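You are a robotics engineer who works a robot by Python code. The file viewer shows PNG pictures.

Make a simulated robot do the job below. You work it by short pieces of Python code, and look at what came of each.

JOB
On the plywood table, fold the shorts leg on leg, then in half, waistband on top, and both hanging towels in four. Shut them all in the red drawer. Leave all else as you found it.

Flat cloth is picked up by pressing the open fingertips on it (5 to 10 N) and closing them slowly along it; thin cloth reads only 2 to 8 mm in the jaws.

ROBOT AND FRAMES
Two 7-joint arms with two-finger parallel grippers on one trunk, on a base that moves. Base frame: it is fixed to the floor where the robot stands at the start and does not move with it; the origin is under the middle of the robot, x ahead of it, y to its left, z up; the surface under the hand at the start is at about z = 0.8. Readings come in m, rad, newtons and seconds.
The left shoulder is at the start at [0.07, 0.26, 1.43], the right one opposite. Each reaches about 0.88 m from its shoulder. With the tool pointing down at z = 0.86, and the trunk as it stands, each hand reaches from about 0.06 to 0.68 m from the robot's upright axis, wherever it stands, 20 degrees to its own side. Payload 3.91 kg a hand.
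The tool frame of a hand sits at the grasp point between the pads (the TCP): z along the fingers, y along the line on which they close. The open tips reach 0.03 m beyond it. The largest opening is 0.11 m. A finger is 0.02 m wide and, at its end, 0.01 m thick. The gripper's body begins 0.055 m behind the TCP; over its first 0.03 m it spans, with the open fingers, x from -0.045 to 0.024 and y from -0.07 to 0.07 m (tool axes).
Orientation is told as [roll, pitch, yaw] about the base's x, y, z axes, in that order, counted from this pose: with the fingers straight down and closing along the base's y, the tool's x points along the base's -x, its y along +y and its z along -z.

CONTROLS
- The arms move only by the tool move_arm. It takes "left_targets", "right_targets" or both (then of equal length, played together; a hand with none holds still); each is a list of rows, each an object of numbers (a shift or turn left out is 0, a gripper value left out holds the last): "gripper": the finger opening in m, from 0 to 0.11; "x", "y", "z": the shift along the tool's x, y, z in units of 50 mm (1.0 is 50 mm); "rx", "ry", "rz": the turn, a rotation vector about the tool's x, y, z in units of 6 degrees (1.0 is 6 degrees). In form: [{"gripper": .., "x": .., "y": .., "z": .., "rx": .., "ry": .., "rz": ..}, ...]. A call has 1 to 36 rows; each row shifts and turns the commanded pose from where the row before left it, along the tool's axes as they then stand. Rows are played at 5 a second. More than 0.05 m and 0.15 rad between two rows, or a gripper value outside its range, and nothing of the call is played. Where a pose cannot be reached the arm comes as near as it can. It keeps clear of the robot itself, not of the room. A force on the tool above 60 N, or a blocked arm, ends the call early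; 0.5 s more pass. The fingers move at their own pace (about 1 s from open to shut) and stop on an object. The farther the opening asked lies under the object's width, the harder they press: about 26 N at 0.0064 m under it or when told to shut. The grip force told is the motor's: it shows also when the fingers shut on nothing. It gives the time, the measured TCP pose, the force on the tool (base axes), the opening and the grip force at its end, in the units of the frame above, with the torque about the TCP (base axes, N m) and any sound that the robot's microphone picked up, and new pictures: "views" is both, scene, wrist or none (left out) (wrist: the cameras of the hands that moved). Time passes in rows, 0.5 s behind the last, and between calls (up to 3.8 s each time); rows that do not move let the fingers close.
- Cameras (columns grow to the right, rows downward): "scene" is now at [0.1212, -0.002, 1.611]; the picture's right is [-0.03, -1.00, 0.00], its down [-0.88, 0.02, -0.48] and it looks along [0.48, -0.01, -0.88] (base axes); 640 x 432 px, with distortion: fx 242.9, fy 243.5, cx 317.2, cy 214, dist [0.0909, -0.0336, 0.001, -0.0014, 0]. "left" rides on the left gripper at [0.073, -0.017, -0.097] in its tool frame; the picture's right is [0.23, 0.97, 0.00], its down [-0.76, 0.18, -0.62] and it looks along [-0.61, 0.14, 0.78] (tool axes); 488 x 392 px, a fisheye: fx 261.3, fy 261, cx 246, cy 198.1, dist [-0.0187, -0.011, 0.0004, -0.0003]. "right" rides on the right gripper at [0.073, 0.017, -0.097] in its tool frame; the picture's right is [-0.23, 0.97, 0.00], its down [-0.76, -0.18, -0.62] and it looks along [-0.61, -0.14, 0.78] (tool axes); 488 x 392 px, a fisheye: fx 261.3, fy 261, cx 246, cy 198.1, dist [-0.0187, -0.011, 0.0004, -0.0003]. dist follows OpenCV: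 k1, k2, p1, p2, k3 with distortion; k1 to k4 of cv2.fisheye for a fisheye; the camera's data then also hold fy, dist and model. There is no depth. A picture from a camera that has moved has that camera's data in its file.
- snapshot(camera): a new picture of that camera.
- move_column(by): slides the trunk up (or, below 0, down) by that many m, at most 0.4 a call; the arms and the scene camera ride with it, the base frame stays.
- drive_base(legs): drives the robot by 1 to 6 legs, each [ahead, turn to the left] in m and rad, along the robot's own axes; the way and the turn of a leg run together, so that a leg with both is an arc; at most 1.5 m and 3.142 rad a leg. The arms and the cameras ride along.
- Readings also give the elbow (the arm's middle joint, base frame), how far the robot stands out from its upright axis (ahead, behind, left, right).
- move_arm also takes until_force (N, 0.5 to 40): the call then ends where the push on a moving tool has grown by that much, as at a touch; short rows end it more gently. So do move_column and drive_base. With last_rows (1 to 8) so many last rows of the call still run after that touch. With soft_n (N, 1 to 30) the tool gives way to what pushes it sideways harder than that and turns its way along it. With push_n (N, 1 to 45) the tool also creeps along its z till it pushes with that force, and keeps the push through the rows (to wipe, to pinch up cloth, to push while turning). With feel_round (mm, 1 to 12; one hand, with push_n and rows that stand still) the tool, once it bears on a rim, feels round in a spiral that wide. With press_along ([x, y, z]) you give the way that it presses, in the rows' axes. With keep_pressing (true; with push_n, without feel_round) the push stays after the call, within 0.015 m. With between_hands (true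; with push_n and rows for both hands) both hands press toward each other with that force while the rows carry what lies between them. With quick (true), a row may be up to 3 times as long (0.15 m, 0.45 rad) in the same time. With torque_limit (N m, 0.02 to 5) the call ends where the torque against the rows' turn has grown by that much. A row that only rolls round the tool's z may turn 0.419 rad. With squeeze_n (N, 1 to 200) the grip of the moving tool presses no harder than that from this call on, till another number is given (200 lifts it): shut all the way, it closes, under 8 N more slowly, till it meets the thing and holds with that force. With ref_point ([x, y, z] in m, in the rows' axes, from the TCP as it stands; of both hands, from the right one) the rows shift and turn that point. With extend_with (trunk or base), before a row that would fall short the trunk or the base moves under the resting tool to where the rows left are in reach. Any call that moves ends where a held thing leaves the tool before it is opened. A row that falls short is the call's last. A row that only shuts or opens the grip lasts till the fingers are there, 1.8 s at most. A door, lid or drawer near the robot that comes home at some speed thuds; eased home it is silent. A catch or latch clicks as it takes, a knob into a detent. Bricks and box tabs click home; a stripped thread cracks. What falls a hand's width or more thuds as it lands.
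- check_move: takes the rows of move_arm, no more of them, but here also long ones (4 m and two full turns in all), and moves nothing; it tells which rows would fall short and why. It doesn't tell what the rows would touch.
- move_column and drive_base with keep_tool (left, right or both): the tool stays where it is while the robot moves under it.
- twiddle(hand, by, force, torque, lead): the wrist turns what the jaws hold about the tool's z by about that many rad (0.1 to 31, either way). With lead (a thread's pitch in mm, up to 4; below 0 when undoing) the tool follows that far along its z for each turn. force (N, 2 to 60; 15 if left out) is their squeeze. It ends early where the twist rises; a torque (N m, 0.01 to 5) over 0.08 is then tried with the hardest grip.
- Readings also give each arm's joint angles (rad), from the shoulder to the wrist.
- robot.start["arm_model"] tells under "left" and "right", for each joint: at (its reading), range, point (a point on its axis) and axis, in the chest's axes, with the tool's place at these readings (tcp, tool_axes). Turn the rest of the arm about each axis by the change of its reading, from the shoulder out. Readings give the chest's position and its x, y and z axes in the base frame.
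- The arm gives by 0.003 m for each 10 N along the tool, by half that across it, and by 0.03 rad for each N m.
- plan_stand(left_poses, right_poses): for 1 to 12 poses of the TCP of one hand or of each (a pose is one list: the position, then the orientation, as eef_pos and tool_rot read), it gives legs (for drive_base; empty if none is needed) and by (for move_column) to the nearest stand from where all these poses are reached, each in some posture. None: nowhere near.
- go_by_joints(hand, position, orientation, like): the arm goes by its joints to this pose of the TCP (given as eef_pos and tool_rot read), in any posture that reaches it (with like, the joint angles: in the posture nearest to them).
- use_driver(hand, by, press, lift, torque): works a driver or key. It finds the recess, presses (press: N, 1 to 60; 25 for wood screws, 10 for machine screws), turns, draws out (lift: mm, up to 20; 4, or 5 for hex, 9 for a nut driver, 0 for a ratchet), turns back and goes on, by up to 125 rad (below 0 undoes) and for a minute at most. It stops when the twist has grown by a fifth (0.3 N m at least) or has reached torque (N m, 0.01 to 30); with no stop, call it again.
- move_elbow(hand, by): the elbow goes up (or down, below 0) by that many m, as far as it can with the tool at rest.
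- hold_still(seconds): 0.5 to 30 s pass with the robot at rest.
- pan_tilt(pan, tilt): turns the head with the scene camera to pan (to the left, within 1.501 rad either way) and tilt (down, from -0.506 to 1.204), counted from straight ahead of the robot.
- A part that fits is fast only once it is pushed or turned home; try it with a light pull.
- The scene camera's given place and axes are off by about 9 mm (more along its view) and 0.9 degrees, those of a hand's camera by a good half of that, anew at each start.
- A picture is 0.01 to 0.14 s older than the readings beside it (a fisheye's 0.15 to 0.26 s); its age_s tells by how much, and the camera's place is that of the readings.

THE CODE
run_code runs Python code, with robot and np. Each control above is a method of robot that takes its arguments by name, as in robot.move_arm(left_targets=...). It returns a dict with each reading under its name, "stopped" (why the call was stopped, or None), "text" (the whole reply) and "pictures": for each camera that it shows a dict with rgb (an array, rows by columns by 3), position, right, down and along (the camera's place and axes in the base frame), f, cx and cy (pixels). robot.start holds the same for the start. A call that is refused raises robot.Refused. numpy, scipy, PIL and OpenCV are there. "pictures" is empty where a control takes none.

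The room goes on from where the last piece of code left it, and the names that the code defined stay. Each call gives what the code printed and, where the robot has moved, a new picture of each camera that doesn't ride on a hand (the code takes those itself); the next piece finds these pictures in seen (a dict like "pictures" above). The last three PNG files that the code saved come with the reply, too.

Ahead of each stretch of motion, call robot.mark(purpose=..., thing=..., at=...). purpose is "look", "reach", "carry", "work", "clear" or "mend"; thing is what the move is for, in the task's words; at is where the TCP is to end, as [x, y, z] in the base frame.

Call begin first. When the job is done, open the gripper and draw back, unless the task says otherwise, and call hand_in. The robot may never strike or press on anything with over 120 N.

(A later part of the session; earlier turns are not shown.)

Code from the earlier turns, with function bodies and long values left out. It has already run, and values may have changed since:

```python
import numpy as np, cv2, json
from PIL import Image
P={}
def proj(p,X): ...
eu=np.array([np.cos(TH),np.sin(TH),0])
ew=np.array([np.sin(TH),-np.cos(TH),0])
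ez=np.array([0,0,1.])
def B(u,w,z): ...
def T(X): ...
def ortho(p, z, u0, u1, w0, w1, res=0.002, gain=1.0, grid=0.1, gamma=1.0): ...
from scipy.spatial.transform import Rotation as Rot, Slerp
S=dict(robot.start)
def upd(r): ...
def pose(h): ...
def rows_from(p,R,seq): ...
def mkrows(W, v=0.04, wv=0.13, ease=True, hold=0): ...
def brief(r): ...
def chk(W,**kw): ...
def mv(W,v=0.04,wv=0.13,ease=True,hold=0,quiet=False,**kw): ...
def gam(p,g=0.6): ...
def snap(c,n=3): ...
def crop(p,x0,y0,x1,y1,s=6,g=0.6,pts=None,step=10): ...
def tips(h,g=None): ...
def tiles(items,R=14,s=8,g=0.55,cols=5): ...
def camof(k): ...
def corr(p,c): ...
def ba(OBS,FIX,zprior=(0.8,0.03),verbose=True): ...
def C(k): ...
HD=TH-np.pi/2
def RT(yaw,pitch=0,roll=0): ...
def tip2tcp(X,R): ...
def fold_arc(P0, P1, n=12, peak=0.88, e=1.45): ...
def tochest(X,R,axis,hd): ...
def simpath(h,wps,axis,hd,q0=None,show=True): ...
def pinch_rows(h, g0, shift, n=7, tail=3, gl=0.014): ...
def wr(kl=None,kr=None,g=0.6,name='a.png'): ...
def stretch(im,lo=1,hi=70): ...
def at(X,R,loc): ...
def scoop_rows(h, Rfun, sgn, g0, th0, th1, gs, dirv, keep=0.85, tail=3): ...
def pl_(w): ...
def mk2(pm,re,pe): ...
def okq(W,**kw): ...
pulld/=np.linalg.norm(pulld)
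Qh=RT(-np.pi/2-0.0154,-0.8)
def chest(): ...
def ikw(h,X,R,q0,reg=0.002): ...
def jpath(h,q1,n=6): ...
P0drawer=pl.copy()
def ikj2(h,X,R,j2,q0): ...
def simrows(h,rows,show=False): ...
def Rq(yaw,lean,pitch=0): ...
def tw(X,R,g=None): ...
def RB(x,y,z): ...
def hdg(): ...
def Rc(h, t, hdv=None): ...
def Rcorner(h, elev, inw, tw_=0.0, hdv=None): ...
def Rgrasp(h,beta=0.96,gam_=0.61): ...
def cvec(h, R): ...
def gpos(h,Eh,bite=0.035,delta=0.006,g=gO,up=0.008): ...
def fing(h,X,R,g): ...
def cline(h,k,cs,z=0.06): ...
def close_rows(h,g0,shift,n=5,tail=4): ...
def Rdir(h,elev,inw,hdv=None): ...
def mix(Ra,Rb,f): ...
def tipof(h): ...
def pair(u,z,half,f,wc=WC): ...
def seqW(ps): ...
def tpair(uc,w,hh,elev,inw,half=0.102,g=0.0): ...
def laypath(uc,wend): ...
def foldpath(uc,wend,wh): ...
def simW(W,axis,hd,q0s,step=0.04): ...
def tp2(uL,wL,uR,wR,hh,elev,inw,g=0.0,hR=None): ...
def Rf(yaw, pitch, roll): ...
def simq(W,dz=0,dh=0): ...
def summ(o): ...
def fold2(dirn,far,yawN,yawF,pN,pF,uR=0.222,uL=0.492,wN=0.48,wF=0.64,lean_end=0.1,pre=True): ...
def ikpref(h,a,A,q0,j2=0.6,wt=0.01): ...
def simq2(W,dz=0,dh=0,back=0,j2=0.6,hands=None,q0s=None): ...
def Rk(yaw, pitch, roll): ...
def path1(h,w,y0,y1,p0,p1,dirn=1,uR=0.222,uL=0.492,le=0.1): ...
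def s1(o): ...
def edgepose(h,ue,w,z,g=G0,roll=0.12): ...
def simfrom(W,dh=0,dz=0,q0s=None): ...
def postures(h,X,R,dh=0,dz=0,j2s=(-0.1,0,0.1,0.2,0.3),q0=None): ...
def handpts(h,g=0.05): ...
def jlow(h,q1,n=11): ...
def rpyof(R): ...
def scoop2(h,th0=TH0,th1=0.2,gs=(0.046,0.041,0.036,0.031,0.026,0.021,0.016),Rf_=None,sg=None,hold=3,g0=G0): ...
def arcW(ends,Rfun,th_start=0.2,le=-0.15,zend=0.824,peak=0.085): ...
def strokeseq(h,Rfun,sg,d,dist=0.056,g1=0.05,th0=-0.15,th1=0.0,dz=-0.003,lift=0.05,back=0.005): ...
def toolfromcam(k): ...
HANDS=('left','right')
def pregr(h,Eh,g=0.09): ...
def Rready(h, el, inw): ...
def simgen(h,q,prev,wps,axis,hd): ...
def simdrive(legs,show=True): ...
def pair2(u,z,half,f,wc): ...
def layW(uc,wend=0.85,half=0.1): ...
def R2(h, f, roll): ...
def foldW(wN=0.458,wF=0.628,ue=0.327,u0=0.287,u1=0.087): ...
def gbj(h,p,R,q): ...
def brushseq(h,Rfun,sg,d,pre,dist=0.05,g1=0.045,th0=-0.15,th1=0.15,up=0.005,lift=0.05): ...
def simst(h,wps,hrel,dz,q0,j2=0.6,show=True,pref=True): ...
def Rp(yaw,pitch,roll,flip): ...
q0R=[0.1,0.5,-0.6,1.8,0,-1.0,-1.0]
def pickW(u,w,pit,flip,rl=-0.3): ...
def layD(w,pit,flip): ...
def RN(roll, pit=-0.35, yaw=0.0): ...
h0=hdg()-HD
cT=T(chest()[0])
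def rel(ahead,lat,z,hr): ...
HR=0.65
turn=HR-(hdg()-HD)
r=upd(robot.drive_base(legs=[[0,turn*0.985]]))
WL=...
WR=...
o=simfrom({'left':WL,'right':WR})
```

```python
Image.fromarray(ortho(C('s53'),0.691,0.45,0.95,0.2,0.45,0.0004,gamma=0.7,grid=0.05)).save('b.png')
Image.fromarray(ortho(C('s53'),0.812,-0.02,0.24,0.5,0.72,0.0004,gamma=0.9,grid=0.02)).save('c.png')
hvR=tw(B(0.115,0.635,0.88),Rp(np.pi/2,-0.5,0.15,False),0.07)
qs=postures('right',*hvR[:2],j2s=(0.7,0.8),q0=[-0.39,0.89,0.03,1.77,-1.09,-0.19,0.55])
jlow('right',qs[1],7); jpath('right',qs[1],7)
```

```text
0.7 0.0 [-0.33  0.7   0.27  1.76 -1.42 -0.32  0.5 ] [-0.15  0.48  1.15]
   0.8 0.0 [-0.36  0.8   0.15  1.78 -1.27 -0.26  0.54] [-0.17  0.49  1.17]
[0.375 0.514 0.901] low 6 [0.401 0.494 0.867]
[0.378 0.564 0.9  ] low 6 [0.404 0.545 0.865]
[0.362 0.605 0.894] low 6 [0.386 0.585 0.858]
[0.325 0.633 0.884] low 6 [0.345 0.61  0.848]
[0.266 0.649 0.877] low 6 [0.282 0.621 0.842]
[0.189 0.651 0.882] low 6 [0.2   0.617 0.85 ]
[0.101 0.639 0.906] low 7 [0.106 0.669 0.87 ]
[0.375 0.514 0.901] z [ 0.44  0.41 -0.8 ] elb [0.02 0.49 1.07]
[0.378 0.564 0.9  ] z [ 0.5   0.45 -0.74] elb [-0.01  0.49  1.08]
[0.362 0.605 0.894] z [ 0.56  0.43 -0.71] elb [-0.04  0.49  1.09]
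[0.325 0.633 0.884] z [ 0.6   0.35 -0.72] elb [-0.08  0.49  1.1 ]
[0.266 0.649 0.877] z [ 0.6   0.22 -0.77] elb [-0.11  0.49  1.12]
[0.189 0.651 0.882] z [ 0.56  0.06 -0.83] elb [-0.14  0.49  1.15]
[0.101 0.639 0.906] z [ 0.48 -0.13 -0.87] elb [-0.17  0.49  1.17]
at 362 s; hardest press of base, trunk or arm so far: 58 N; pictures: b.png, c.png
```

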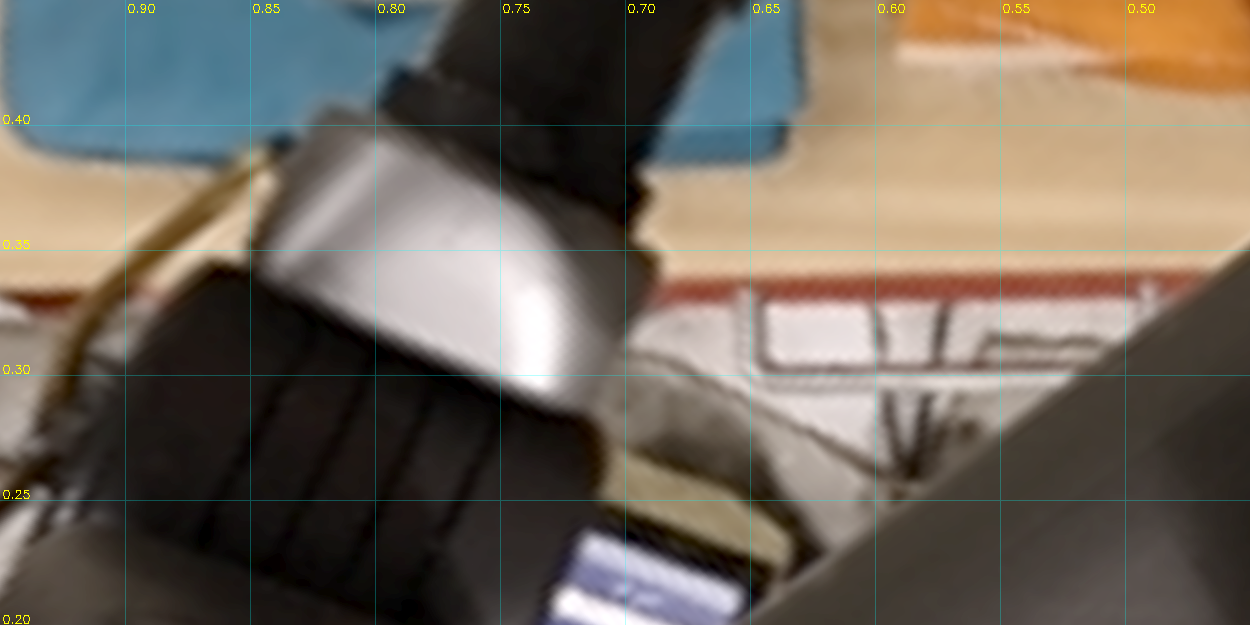

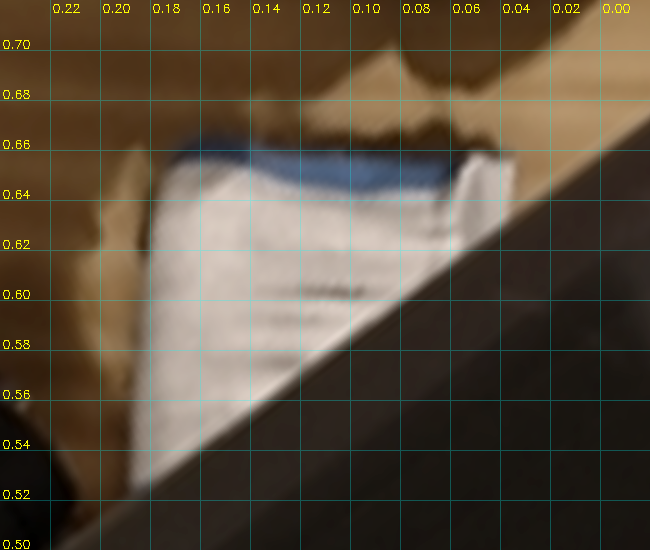

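```python
hvR=tw(B(0.115,0.635,0.90),Rp(np.pi/2,-0.5,0.15,False),0.07)
qR=postures('right',*hvR[:2],j2s=(0.8,),q0=qs[1])[0]
jlow('right',qR,5)
robot.mark(purpose='reach',thing='white towel',at=[float(x) for x in hvR[0]])
r=gbj('right',*hvR[:2],qR); print(r['stopped'])
W={'left':[tw(B(0.555,0.37,0.91),mix(pose('left')[1],Qh,0.65),0.028),tw(B(0.57,0.255,0.84),Qh,0.028),(P0drawer-Qh[:,2]*0.06,Qh,0.028)]}
rows=mkrows(W); simrows('left',rows['left_targets'])
p,R=pose('left'); lows=[]
for r_ in rows['left_targets']:
    p=p+R@np.array([r_.get(k,0) for k in 'xyz'])*0.05; R=R@Rot.from_rotvec(np.radians(6)*np.array([r_.get(k,0) for k in('rx','ry','rz')])).as_matrix()
    X=np.array([T(x) for x in p+handpts('left',0.03)@R.T]); lows.append((round(X[:,1].max(),3),round(X[:,2].min(),3)))
print([(float(a),float(b)) for a,b in lows])
okk=all(b>0.85 or a<0.31 for a,b in lows)
if okk and chk(W):
    robot.mark(purpose='reach',thing='red drawer',at=[float(x) for x in P0drawer])
    mv(W); wr('l57','r59',g=0.7)
    Image.fromarray(crop(P['l57'],120,40,380,240,s=4,g=0.6,pts=proj(C('l57'),np.array([B(u,0.299+(0.57-u)*0.0154,0.691) for u in(0.5,0.535,0.57,0.605,0.64)])))).save('c.png')
```

```text
0.8 0.0 [-0.36  0.8   0.21  1.84 -1.34 -0.26  0.6 ] [-0.17  0.49  1.17]
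[0.375 0.514 0.901] low 6 [0.401 0.494 0.867]
[0.376 0.587 0.905] low 6 [0.402 0.567 0.87 ]
[0.33  0.635 0.898] low 6 [0.351 0.612 0.863]
[0.234 0.653 0.896] low 6 [0.248 0.622 0.863]
[0.101 0.639 0.926] low 7 [0.106 0.669 0.89 ]
None
left sim: minJ2 0.05 J5 -0.06 0.66 J6 -1.42 -0.19 err 0.0 elbow u 0.61 0.74 zmin 1.08
[(0.622, 0.876), (0.578, 0.884), (0.535, 0.889), (0.495, 0.892), (0.457, 0.894), (0.421, 0.894), (0.386, 0.894), (0.344, 0.883), (0.303, 0.861), (0.276, 0.834), (0.273, 0.806), (0.275, 0.77), (0.282, 0.727), (0.288, 0.704)]
14 rows: every row is in reach
stopped: None
left T [0.5686 0.2496 0.7428] rpy [0.801, 0.012, -2.574] F [1.0, 0.0, 3.0] open 0.0278 grip 0.0 elbowT [ 0.6968 -0.0209  1.108 ] q [0.133, 0.649, -1.74, 1.412, 0.681, -0.239, -0.85]
right T [0.1002 0.6389 0.9256] rpy [0.169, -0.497, 0.496] F [-0.2, 0.4, -0.9] open 0.0447 grip 0.0 elbowT [-0.1768  0.4945  1.183 ] q [-0.379, 0.838, 0.171, 1.848, -1.278, -0.236, 0.607]
base [0.3081, -0.0021, -0.363] chest [0.2588 0.1679 1.4259] t 369.4
  + left joints allow a turn about the tool's z of : [2.443, -5.061]
  + hardest press of base, trunk or arm so far : 58 N
  + stops so far : 2
at 369 s; hardest press of base, trunk or arm so far: 58 N; pictures: scene, a.png, c.png
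```

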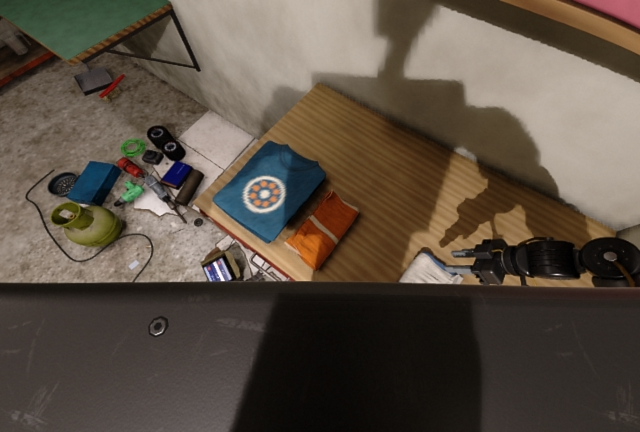

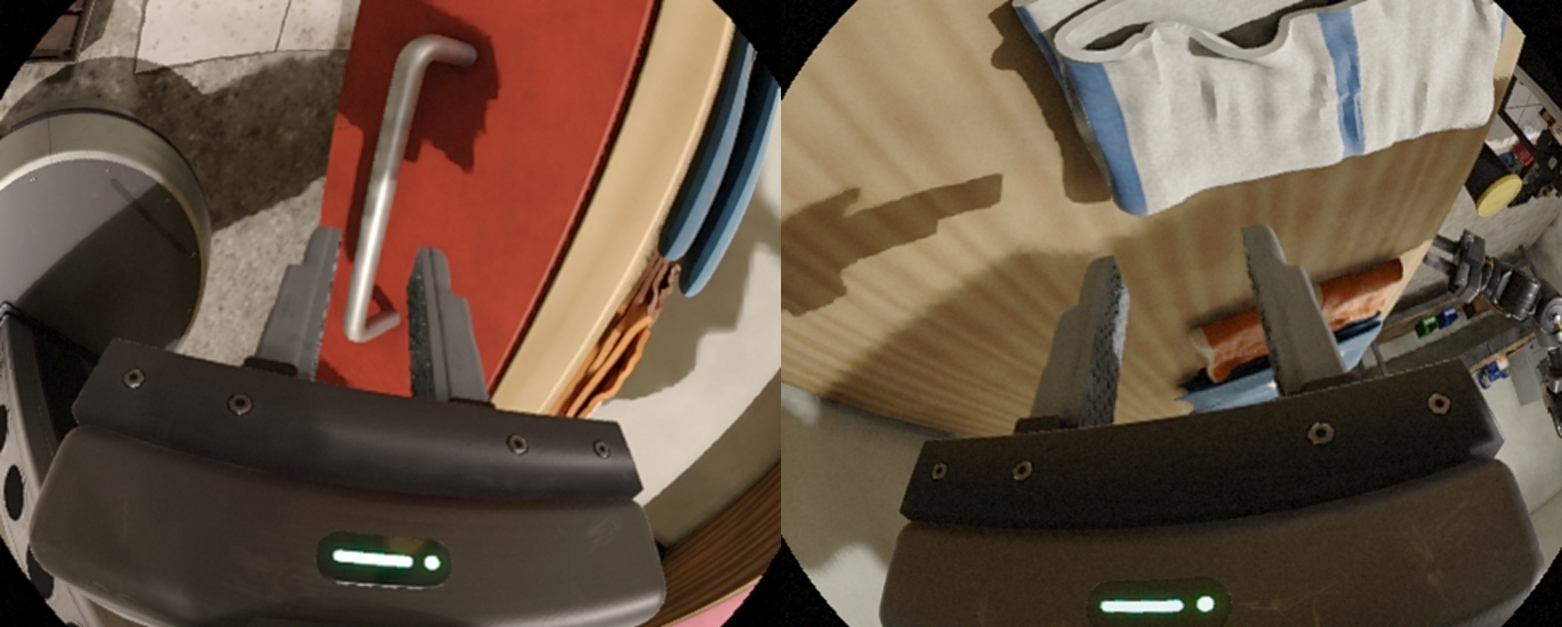

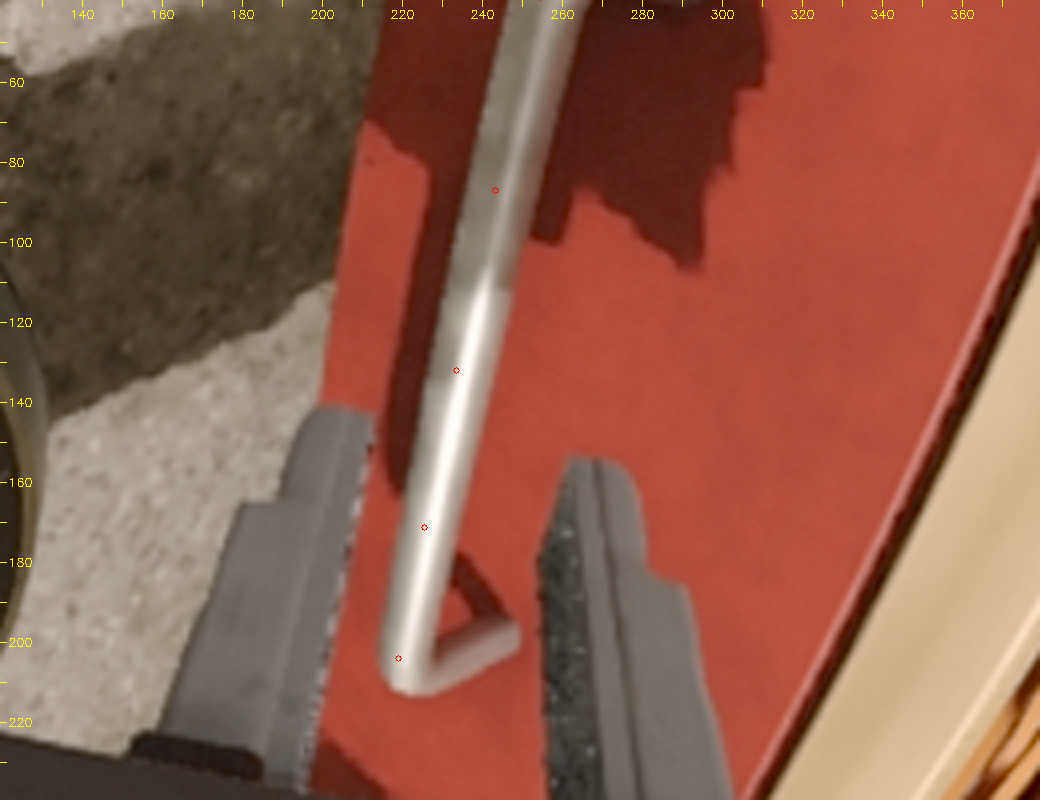

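```python
Pg=P0drawer-Qh[:,2]*0.003+Qh[:,1]*0.001
p,R=pose('left')
seq=[(p+(Pg-p)*f,Qh,0.028) for f in(0.25,0.6,0.87,1.0)]+[(Pg,Qh,0.0)]*4
rows={'left_targets':rows_from(p,R,seq)}
print(robot.check_move(**rows)['text'])
r=upd(robot.move_arm(**rows)); brief(r)
p,R=pose('left'); Pshut=p.copy()
W={'left':[(p+pulld*0.41,R,0.0)]}
rows=mkrows(W,v=0.03); qs,els=simrows('left',rows['left_targets']); print(qs[-1].round(2)); chk(W,v=0.03)
```

```text
every row is in reach
stopped: None
left T [0.5698 0.2899 0.7034] rpy [0.794, -0.002, -2.567] F [-1.5, 1.3, 3.0] open 0.012 grip 26.0 elbowT [0.67   0.0166 1.086 ] q [0.164, 0.517, -1.693, 1.183, 0.581, -0.175, -0.752]
right T [0.1003 0.6388 0.9259] rpy [0.168, -0.497, 0.496] F [0.0, 0.6, -1.0] open 0.0447 grip 0.1 elbowT [-0.1768  0.4945  1.183 ] q [-0.379, 0.838, 0.171, 1.848, -1.278, -0.236, 0.607]
base [0.3081, -0.0021, -0.363] chest [0.2589 0.1674 1.4258] t 371.9
  + left_mean force : [-0.94, 1.16, 2.98]
  + right_mean force : [-0.14, 0.55, -0.85]
  + left joints allow a turn about the tool's z of : [2.793, -5.236]
  + hardest press of base, trunk or arm so far : 58 N
  + stops so far : 2
left sim: minJ2 0.41 J5 0.6 1.04 J6 -0.16 1.04 err 0.0001 elbow u 0.52 0.67 zmin 1.09
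[-0.52  0.41 -0.87  0.3   0.66  1.04 -0.88]
15 rows: every row is in reach
at 372 s; hardest press of base, trunk or arm so far: 58 N; pictures: scene
```

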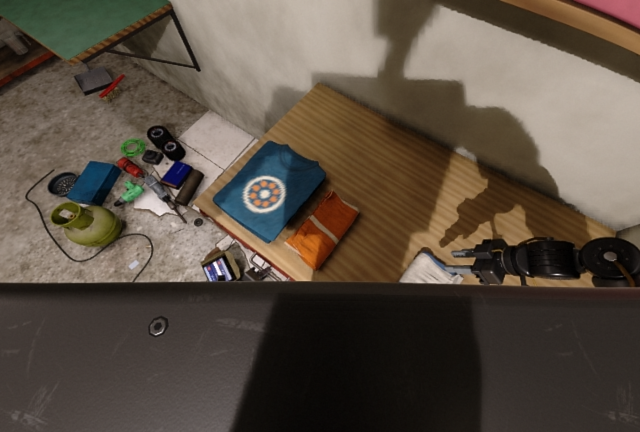

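```python
def orthov(p,w,u0,u1,z0,z1,res=0.0015,g=0.6):
    us=np.arange(u1,u0,-res); zs=np.arange(z1,z0,-res); U,Z=np.meshgrid(us,zs)
    X=U[...,None]*eu+w*ew+Z[...,None]*ez; d=X-np.array(p['position']); d/=np.linalg.norm(d,axis=2)[...,None]
    uv=proj(p,X.reshape(-1,3)).reshape(*U.shape,2).astype(np.float32); uv[d@np.array(p['along'])<0.2]=-10
    im=cv2.remap(p['rgb'],uv[...,0],uv[...,1],cv2.INTER_CUBIC); im=(255*(im/255.)**g).astype(np.uint8).copy()
    for gg in np.arange(np.ceil(u0/0.1)*0.1,u1,0.1):
        x=int((u1-gg)/res); cv2.line(im,(x,0),(x,im.shape[0]),(0,255,255),1); cv2.putText(im,f'{gg:.1f}',(x+2,12),0,0.4,(255,255,0),1)
    return im
P['l58']=snap('left',3)
ims=[]
for k in['l57','l58','r45','r46','r49','r25']:
    im=orthov(C(k),0.335,0.05,1.0,0.5,0.85); cv2.putText(im,k,(5,40),0,0.7,(255,0,0),2); ims.append(im)
Image.fromarray(np.vstack([np.hstack(ims[i:i+2]) for i in(0,2,4)])).save('a.png')
ims=[]
for k in['s17','s18','s19','s20','r23','r24']:
    im=ortho(C(k),0.757,0.1,1.0,-0.15,0.45,0.0018,gamma=0.7); cv2.putText(im,k,(25,40),0,0.7,(255,0,0),2); ims.append(im)
Image.fromarray(np.vstack([np.hstack(ims[i:i+3]) for i in(0,3)])).save('b.png')
```

```text
at 372 s; hardest press of base, trunk or arm so far: 58 N; pictures: a.png, b.png
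```

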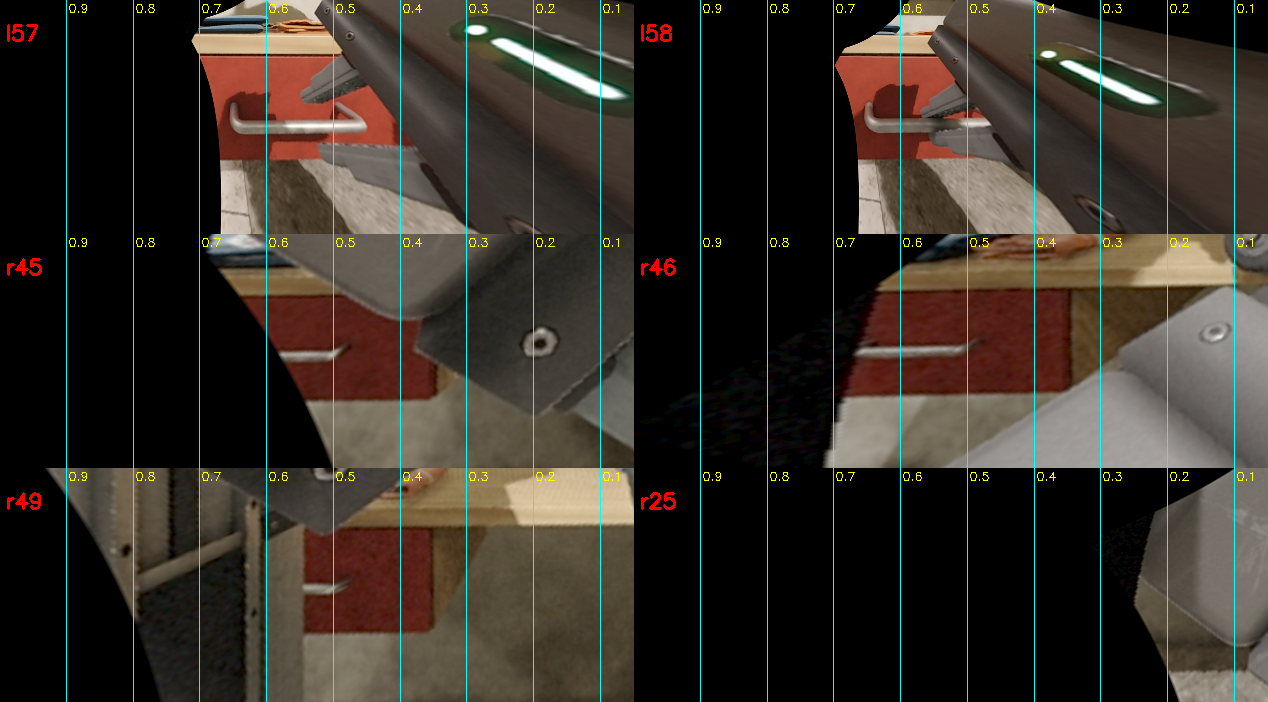

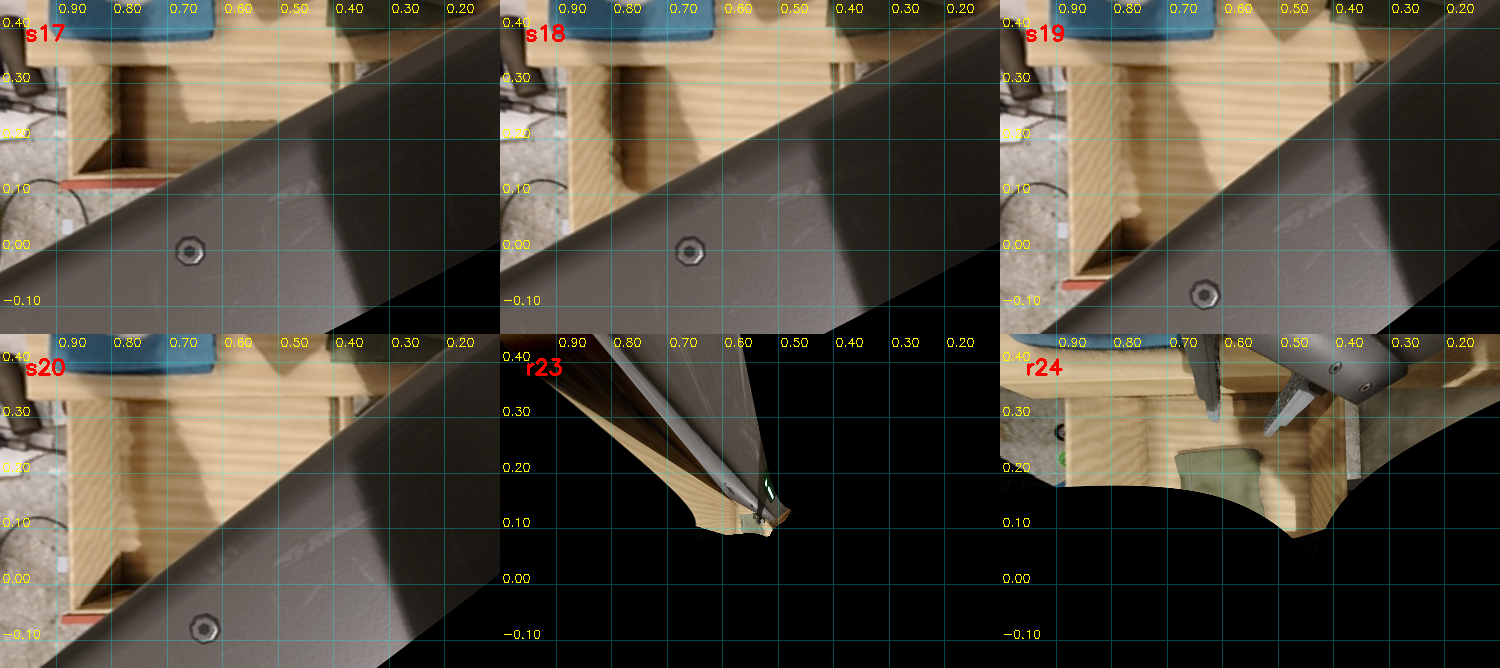

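```python
robot.mark(purpose='work',thing='red drawer',at=[float(x) for x in W['left'][0][0]])
r=mv(W,v=0.03,soft_n=10)
print(T(pose('left')[0]-Pshut))
P['s54']=snap('scene',3); wr('l59','r60',g=0.7)
Image.fromarray(ortho(C('s54'),0.64,0.35,0.95,-0.1,0.5,0.0008,gamma=0.7)).save('b.png')
```

```text
stopped: None
left T [ 0.564  -0.1093  0.7052] rpy [0.824, -0.017, -2.566] F [5.5, -19.2, 11.3] open 0.0117 grip 25.6 elbowT [ 0.5218 -0.1297  1.103 ] q [-0.503, 0.403, -0.848, 0.276, 0.648, 1.091, -0.878]
right T [0.0996 0.6408 0.9245] rpy [0.171, -0.499, 0.494] F [-0.5, 0.4, -0.6] open 0.0447 grip 0.0 elbowT [-0.1765  0.4958  1.183 ] q [-0.377, 0.838, 0.171, 1.848, -1.278, -0.236, 0.607]
base [0.3081, -0.0021, -0.363] chest [0.2573 0.1703 1.4259] t 375.4
  + left joints allow a turn about the tool's z of : [2.094, -5.061]
  + hardest press of base, trunk or arm so far : 58 N
  + stops so far : 2
[-0.0058 -0.3992  0.0018]
at 375 s; hardest press of base, trunk or arm so far: 58 N; pictures: scene, a.png, b.png
```

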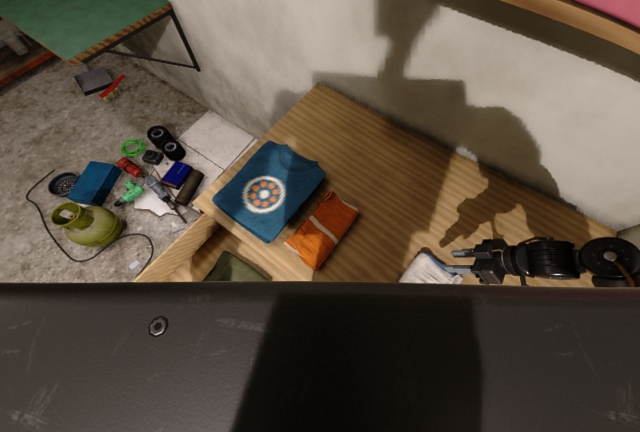

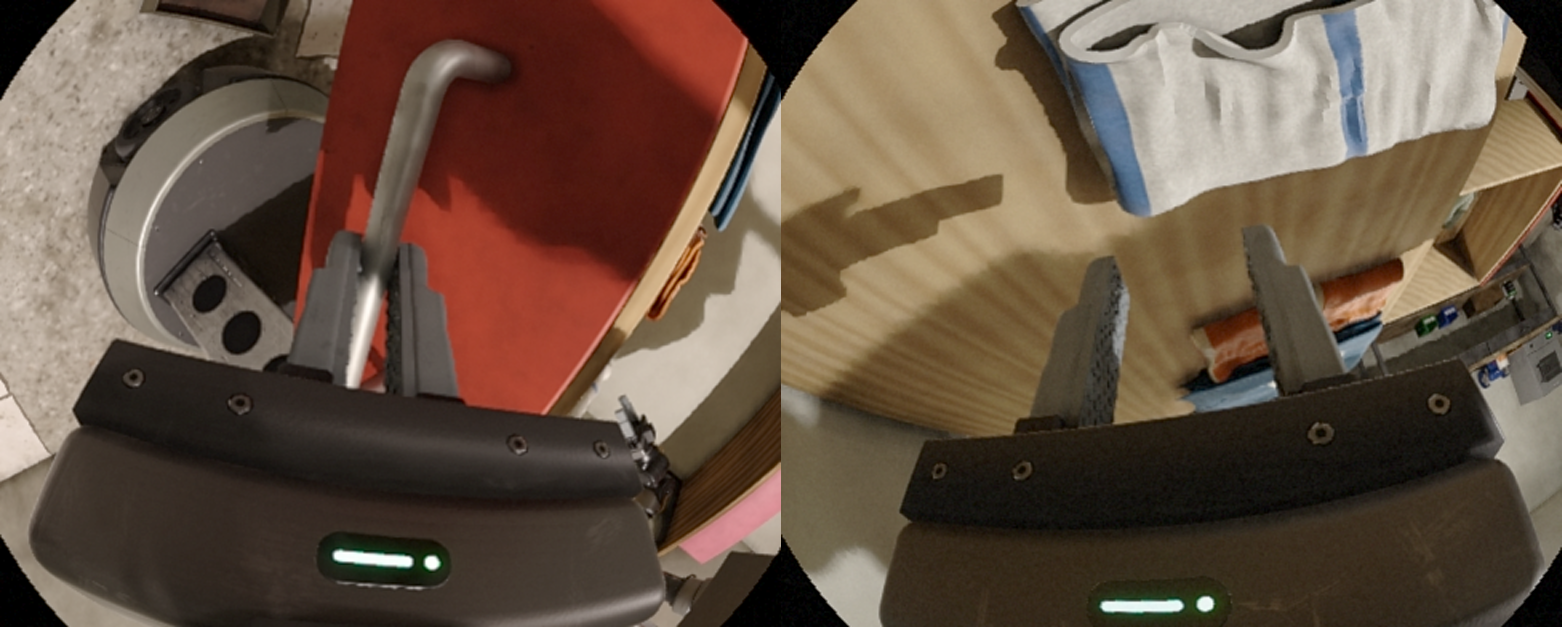

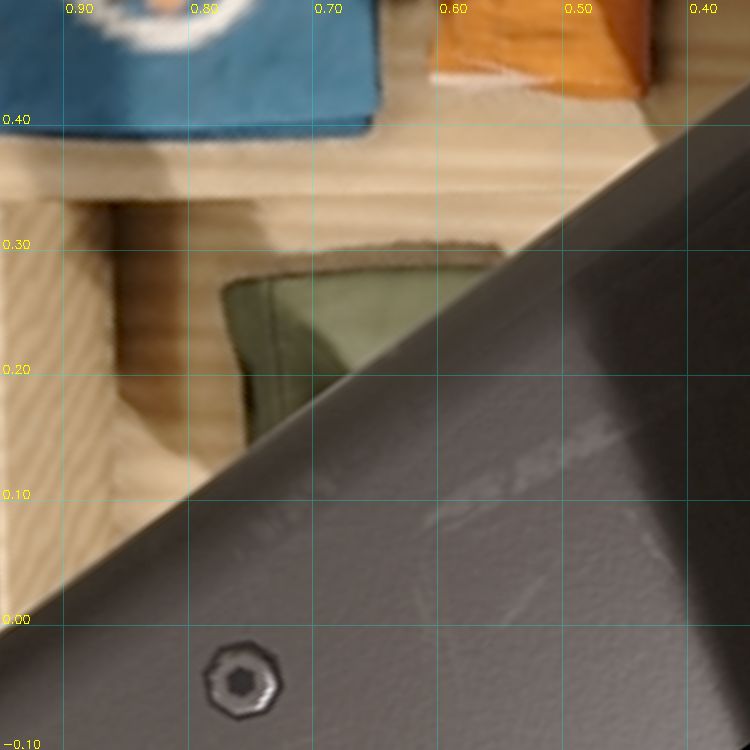

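```python
p,R=pose('left'); Popen=p.copy()
PIT=-0.4
def nearpose(u,we,z,g=0.07,roll=0.145,pit=PIT):
    R=RN(roll,pit); return (at(B(u,we,z),R,[0,-g/2,0.03]),R,g)   # outer (robot-side) finger's inner face at we
pe=p-pulld*0.003
pre=[(pe,R,0.028)]*3
W={'left':[(pe-R[:,2]*0.035,R,0.028),tw(B(0.56,-0.11,0.82),mix(R,RN(0.145,PIT),0.2),0.04),tw(B(0.53,0.06,0.875),mix(R,RN(0.145,PIT),0.55),0.07),nearpose(0.475,0.375,0.865)]}
rows=mkrows(W)
# prepend the release rows
r0=rows_from(p,R,pre); first=dict(rows['left_targets'][0]); d=R.T@(p-pe)/0.05
for k,v_ in zip('xyz',d): first[k]=first.get(k,0)+float(v_)
rows={'left_targets':r0+[first]+rows['left_targets'][1:]}
qs,els=simrows('left',rows['left_targets']); print(qs[-1].round(2))
pp,RR=p.copy(),R.copy(); out=[]
for r_ in rows['left_targets']:
    pp=pp+RR@np.array([r_.get(k,0) for k in 'xyz'])*0.05; RR=RR@Rot.from_rotvec(np.radians(6)*np.array([r_.get(k,0) for k in('rx','ry','rz')])).as_matrix()
    X=np.array([T(x) for x in pp+handpts('left',0.04)@RR.T]); out.append((round(float(X[:,1].max()),3),round(float(X[:,2].min()),3)))
print(out); print(robot.check_move(**rows)['text'])
```

```text
left sim: minJ2 -0.22 J5 -1.3 1.47 J6 -0.05 1.15 err 0.2587 elbow u 0.49 0.64 zmin 1.07
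[ 0.87 -0.22 -1.19  0.03 -1.3  -0.05 -0.68]
[(-0.064, 0.663), (-0.064, 0.663), (-0.064, 0.663), (-0.084, 0.676), (-0.089, 0.711), (-0.088, 0.756), (-0.087, 0.793), (-0.079, 0.813), (-0.05, 0.83), (-0.008, 0.845), (0.039, 0.855), (0.082, 0.86), (0.122, 0.86), (0.162, 0.861), (0.203, 0.861), (0.243, 0.861), (0.284, 0.862), (0.325, 0.862), (0.366, 0.862), (0.407, 0.862), (0.448, 0.862), (0.469, 0.862)]
every row is in reach
at 375 s; hardest press of base, trunk or arm so far: 58 N; pictures: scene
```

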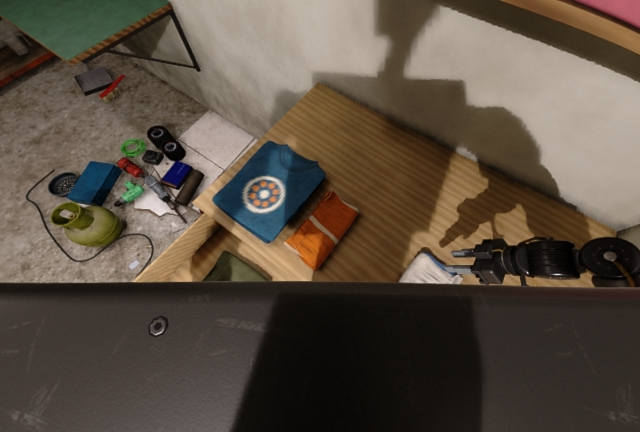

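```python
Rs=RN(0.64,0.0)
def build(pre,W,h,v=0.04):
    p,R=pose(h); keep=(S[h+'_eef_pos'],S[h+'_tool_rot'])
    r0=rows_from(p,R,pre)
    S[h+'_eef_pos']=list(pre[-1][0]); S[h+'_tool_rot']=rpyof(pre[-1][1])
    try: r1=mkrows({h:W},v=v)[h+'_targets']
    finally: S[h+'_eef_pos'],S[h+'_tool_rot']=keep
    return {h+'_targets':r0+r1}
def sweep(h,rows,g=0.04):
    pp,RR=pose(h); out=[]
    for r_ in rows:
        pp=pp+RR@np.array([r_.get(k,0) for k in 'xyz'])*0.05; RR=RR@Rot.from_rotvec(np.radians(6)*np.array([r_.get(k,0) for k in('rx','ry','rz')])).as_matrix()
        g=r_.get('gripper',g); out.append(np.array([T(x) for x in pp+handpts(h,g)@RR.T]))
    return np.array(out)
pre=[(pe,R,0.028)]*3+[(pe-R[:,2]*0.012+ez*0.002,mix(R,Rs,0.5),0.028),(pe-R[:,2]*0.028+ez*0.006,Rs,0.028)]
Wl=[tw(B(0.563,-0.118,0.76),RN(0.55,-0.05),0.028),tw(B(0.56,-0.095,0.83),RN(0.5,-0.1),0.04),tw(B(0.53,0.08,0.875),RN(0.35,-0.25),0.07),nearpose(0.475,0.375,0.865)]
rows=build(pre,Wl,'left')
qs,els=simrows('left',rows['left_targets']); print(qs[:,3].round(2)); print(qs[-1].round(2))
X=sweep('left',rows['left_targets']); print([(round(float(x[:,1].max()),3),round(float(x[:,2].min()),3)) for x in X[:12]])
print(robot.check_move(**rows)['text'])
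```

```text
left sim: minJ2 -0.22 J5 -1.3 1.47 J6 -0.13 1.18 err 0.2613 elbow u 0.49 0.65 zmin 1.07
[0.28 0.29 0.29 0.03 0.03 0.03 0.03 0.03 0.03 0.03 0.03 0.03 0.03 0.03
 0.03 0.03 0.03 0.03 0.03 0.03 0.03 0.03 0.03]
[ 0.87 -0.22 -1.19  0.03 -1.3  -0.05 -0.68]
[(-0.068, 0.667), (-0.068, 0.667), (-0.068, 0.667), (-0.077, 0.677), (-0.09, 0.692), (-0.094, 0.711), (-0.092, 0.746), (-0.083, 0.788), (-0.053, 0.81), (-0.027, 0.825), (0.01, 0.839), (0.052, 0.849)]
every row is in reach
at 375 s; hardest press of base, trunk or arm so far: 58 N; pictures: scene
```

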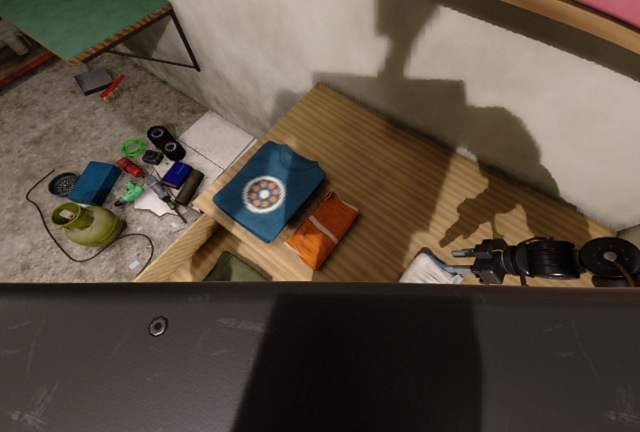

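```python
robot.mark(purpose='reach',thing='orange towel',at=[float(x) for x in Wl[-1][0]])
r=upd(robot.move_arm(**rows)); brief(r)
P['l60']=snap('left',4); wr('l60',None,g=0.7)
Image.fromarray(ortho(C('l60'),0.805,0.38,0.60,0.33,0.53,0.0003,gamma=0.7,grid=0.02)).save('b.png')
Image.fromarray(ortho(C('l60'),0.635,0.35,0.8,-0.05,0.36,0.0007,gamma=0.7,grid=0.05)).save('c.png')
```

```text
stopped: None
left T [0.4926 0.4016 0.8818] rpy [0.126, -0.389, -2.608] F [0.9, -0.6, -0.8] open 0.0697 grip 0.0 elbowT [0.7218 0.1719 1.127 ] q [0.578, 0.37, -1.206, 1.676, -1.227, -0.576, 0.241]
right T [0.1003 0.639  0.9258] rpy [0.169, -0.497, 0.496] F [0.0, 0.4, -0.7] open 0.0447 grip 0.1 elbowT [-0.1765  0.4958  1.183 ] q [-0.377, 0.84, 0.171, 1.85, -1.278, -0.236, 0.609]
base [0.3081, -0.0021, -0.363] chest [0.2587 0.1677 1.4256] t 380.9
  + left joints allow a turn about the tool's z of : [3.491, -2.793]
  + hardest press of base, trunk or arm so far : 58 N
  + stops so far : 2
at 381 s; hardest press of base, trunk or arm so far: 58 N; pictures: scene, a.png, b.png, c.png
```

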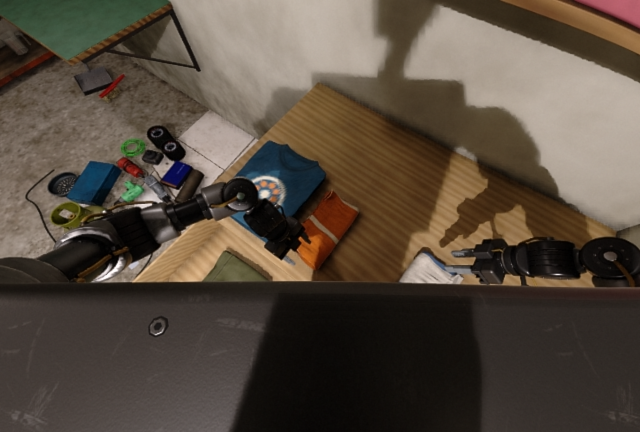

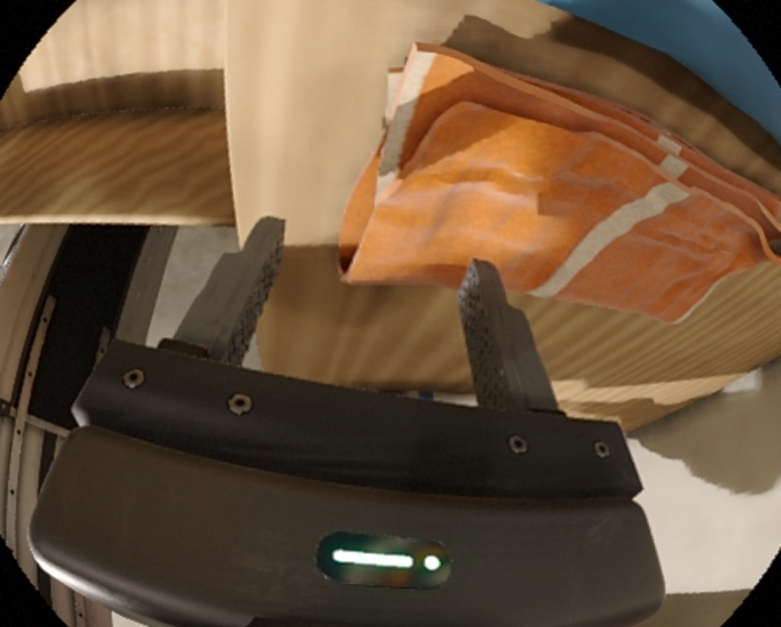

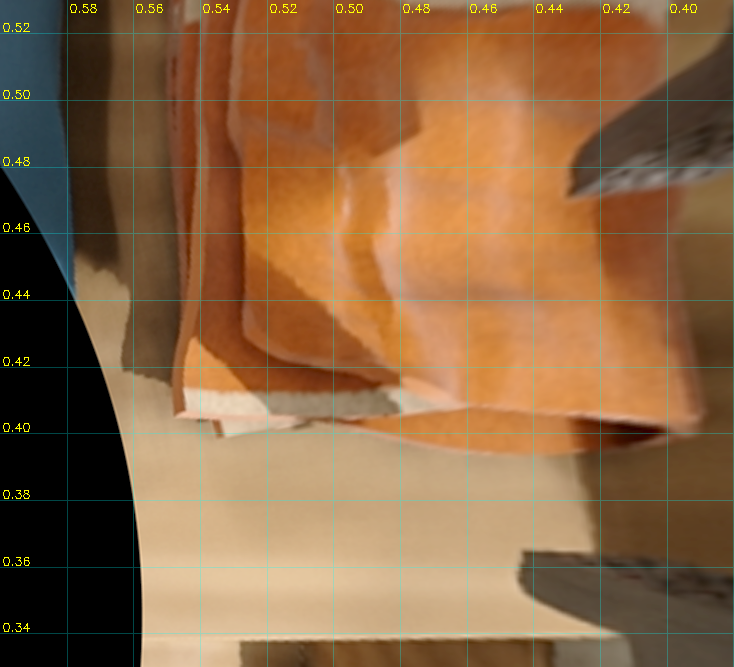

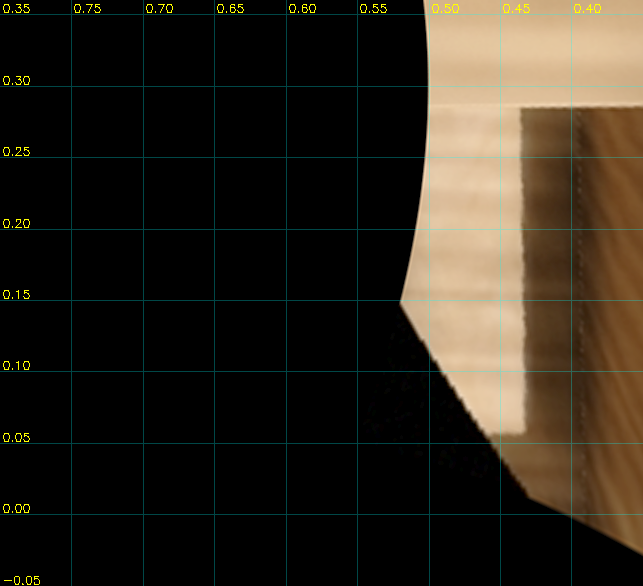

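```python
W={'left':[nearpose(0.482,0.389,0.808,roll=0.14)]}
F0=np.array(S['left_wrist_force'])
rows=mkrows(W,v=0.02); simrows('left',rows['left_targets'])
if chk(W,v=0.02):
    mv(W,v=0.02,quiet=True)
    r=upd(robot.move_arm(left_targets=[{}]*5,push_n=7)); brief(r)
    p,R=pose('left'); print('outer',T(p+R@[0,-0.035,0.03]),'inner',T(p+R@[0,0.035,0.03]),np.array(S['left_wrist_force'])-F0, S['left_ft_torque'])
    P['l61']=snap('left',4); Image.fromarray(crop(P['l61'],130,20,400,240,s=4,g=0.7)).save('c.png')
```

```text
left sim: minJ2 0.33 J5 -1.2 -1.07 J6 -0.57 -0.54 err 0.0 elbow u 0.71 0.72 zmin 1.12
4 rows: every row is in reach
stopped: None
left T [0.4926 0.42   0.8373] rpy [0.154, -0.391, -2.627] F [1.7, 1.7, 4.9] open 0.0697 grip 0.0 elbowT [0.7042 0.1771 1.117 ] q [0.55, 0.325, -1.229, 1.477, -1.065, -0.543, 0.014]
right T [0.1004 0.6387 0.926 ] rpy [0.167, -0.497, 0.496] F [-0.3, 0.5, -0.7] open 0.0447 grip 0.1 elbowT [-0.1765  0.4958  1.183 ] q [-0.377, 0.838, 0.171, 1.848, -1.278, -0.236, 0.609]
base [0.3081, -0.0021, -0.363] chest [0.2587 0.167  1.4257] t 383.2
  + left_mean force : [1.33, 0.43, 2.52]
  + right_mean force : [-0.35, 0.43, -0.7]
  + left joints allow a turn about the tool's z of : [3.665, -3.491]
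  + hardest press of base, trunk or arm so far : 58 N
  + stops so far : 2
outer [0.4812 0.3892 0.8049] inner [0.481  0.4585 0.8149] [0.8 2.3 5.7] [-0.02, 0.1, -0.05]
at 383 s; hardest press of base, trunk or arm so far: 58 N; pictures: scene, c.png
```

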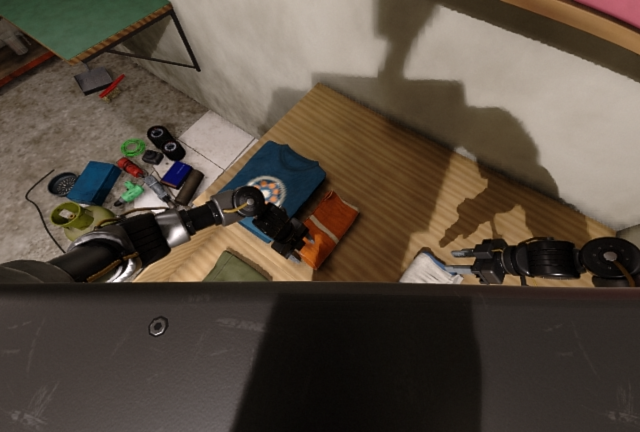

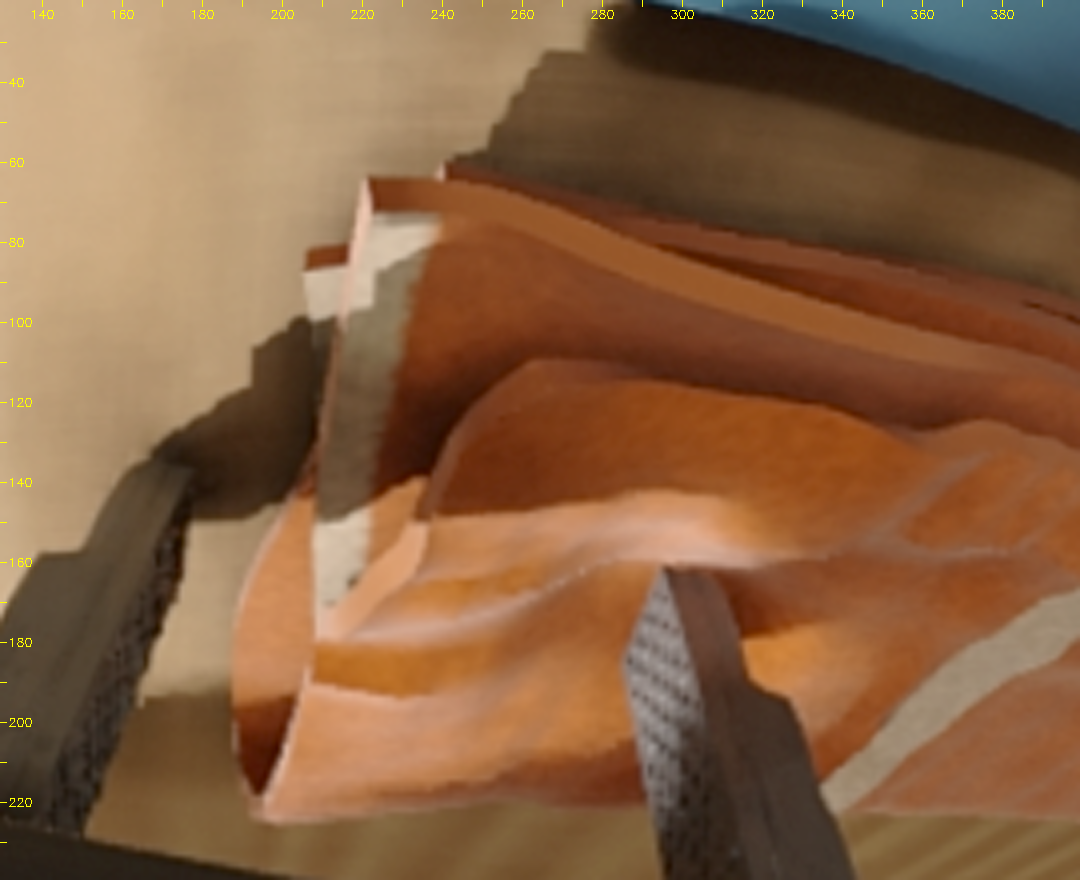

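```python
RfN=lambda th:RN(th,PIT)
gs=[0.064,0.058,0.052,0.046,0.040,0.034,0.028]
rows={'left_targets':[{}]+scoop_rows('left',RfN,-1,0.07,0.14,0.25,gs,ew,keep=0.9,tail=5)}
simrows('left',rows['left_targets']); t=robot.check_move(**rows)['text']; print(t)
if t.startswith('every'):
    r=upd(robot.move_arm(**rows,push_n=8)); brief(r); print(T(tipof('left')))
    P['l62']=snap('left',4); Image.fromarray(crop(P['l62'],130,20,400,240,s=4,g=0.6)).save('c.png')
    P['s55']=snap('scene',3); Image.fromarray(ortho(C('s55'),0.812,0.35,0.65,0.33,0.72,0.0006,gamma=0.7,grid=0.05)).save('b.png')
```

```text
left sim: minJ2 0.32 J5 -1.06 -0.92 J6 -0.55 -0.54 err 0.0 elbow u 0.7 0.7 zmin 1.11
every row is in reach
stopped: None
left T [0.4922 0.436  0.8391] rpy [0.279, -0.389, -2.67] F [2.6, -2.7, 9.6] open 0.0133 grip 25.6 elbowT [0.7062 0.1629 1.114 ] q [0.52, 0.353, -1.225, 1.508, -0.922, -0.543, -0.108]
right T [0.1001 0.639  0.9257] rpy [0.169, -0.497, 0.496] F [0.0, 0.4, -0.8] open 0.0447 grip 0.0 elbowT [-0.1765  0.4958  1.183 ] q [-0.377, 0.838, 0.171, 1.85, -1.278, -0.236, 0.609]
base [0.3081, -0.0021, -0.363] chest [0.2582 0.1676 1.4256] t 386.4
  + left_mean force : [2.84, -2.1, 10.34]
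  + right_mean force : [-0.02, 0.36, -0.8]
  + left joints allow a turn about the tool's z of : [3.665, -3.84]
  + hardest press of base, trunk or arm so far : 58 N
  + stops so far : 2
[0.4805 0.4431 0.8124]
at 387 s; hardest press of base, trunk or arm so far: 58 N; pictures: scene, c.png, b.png
```

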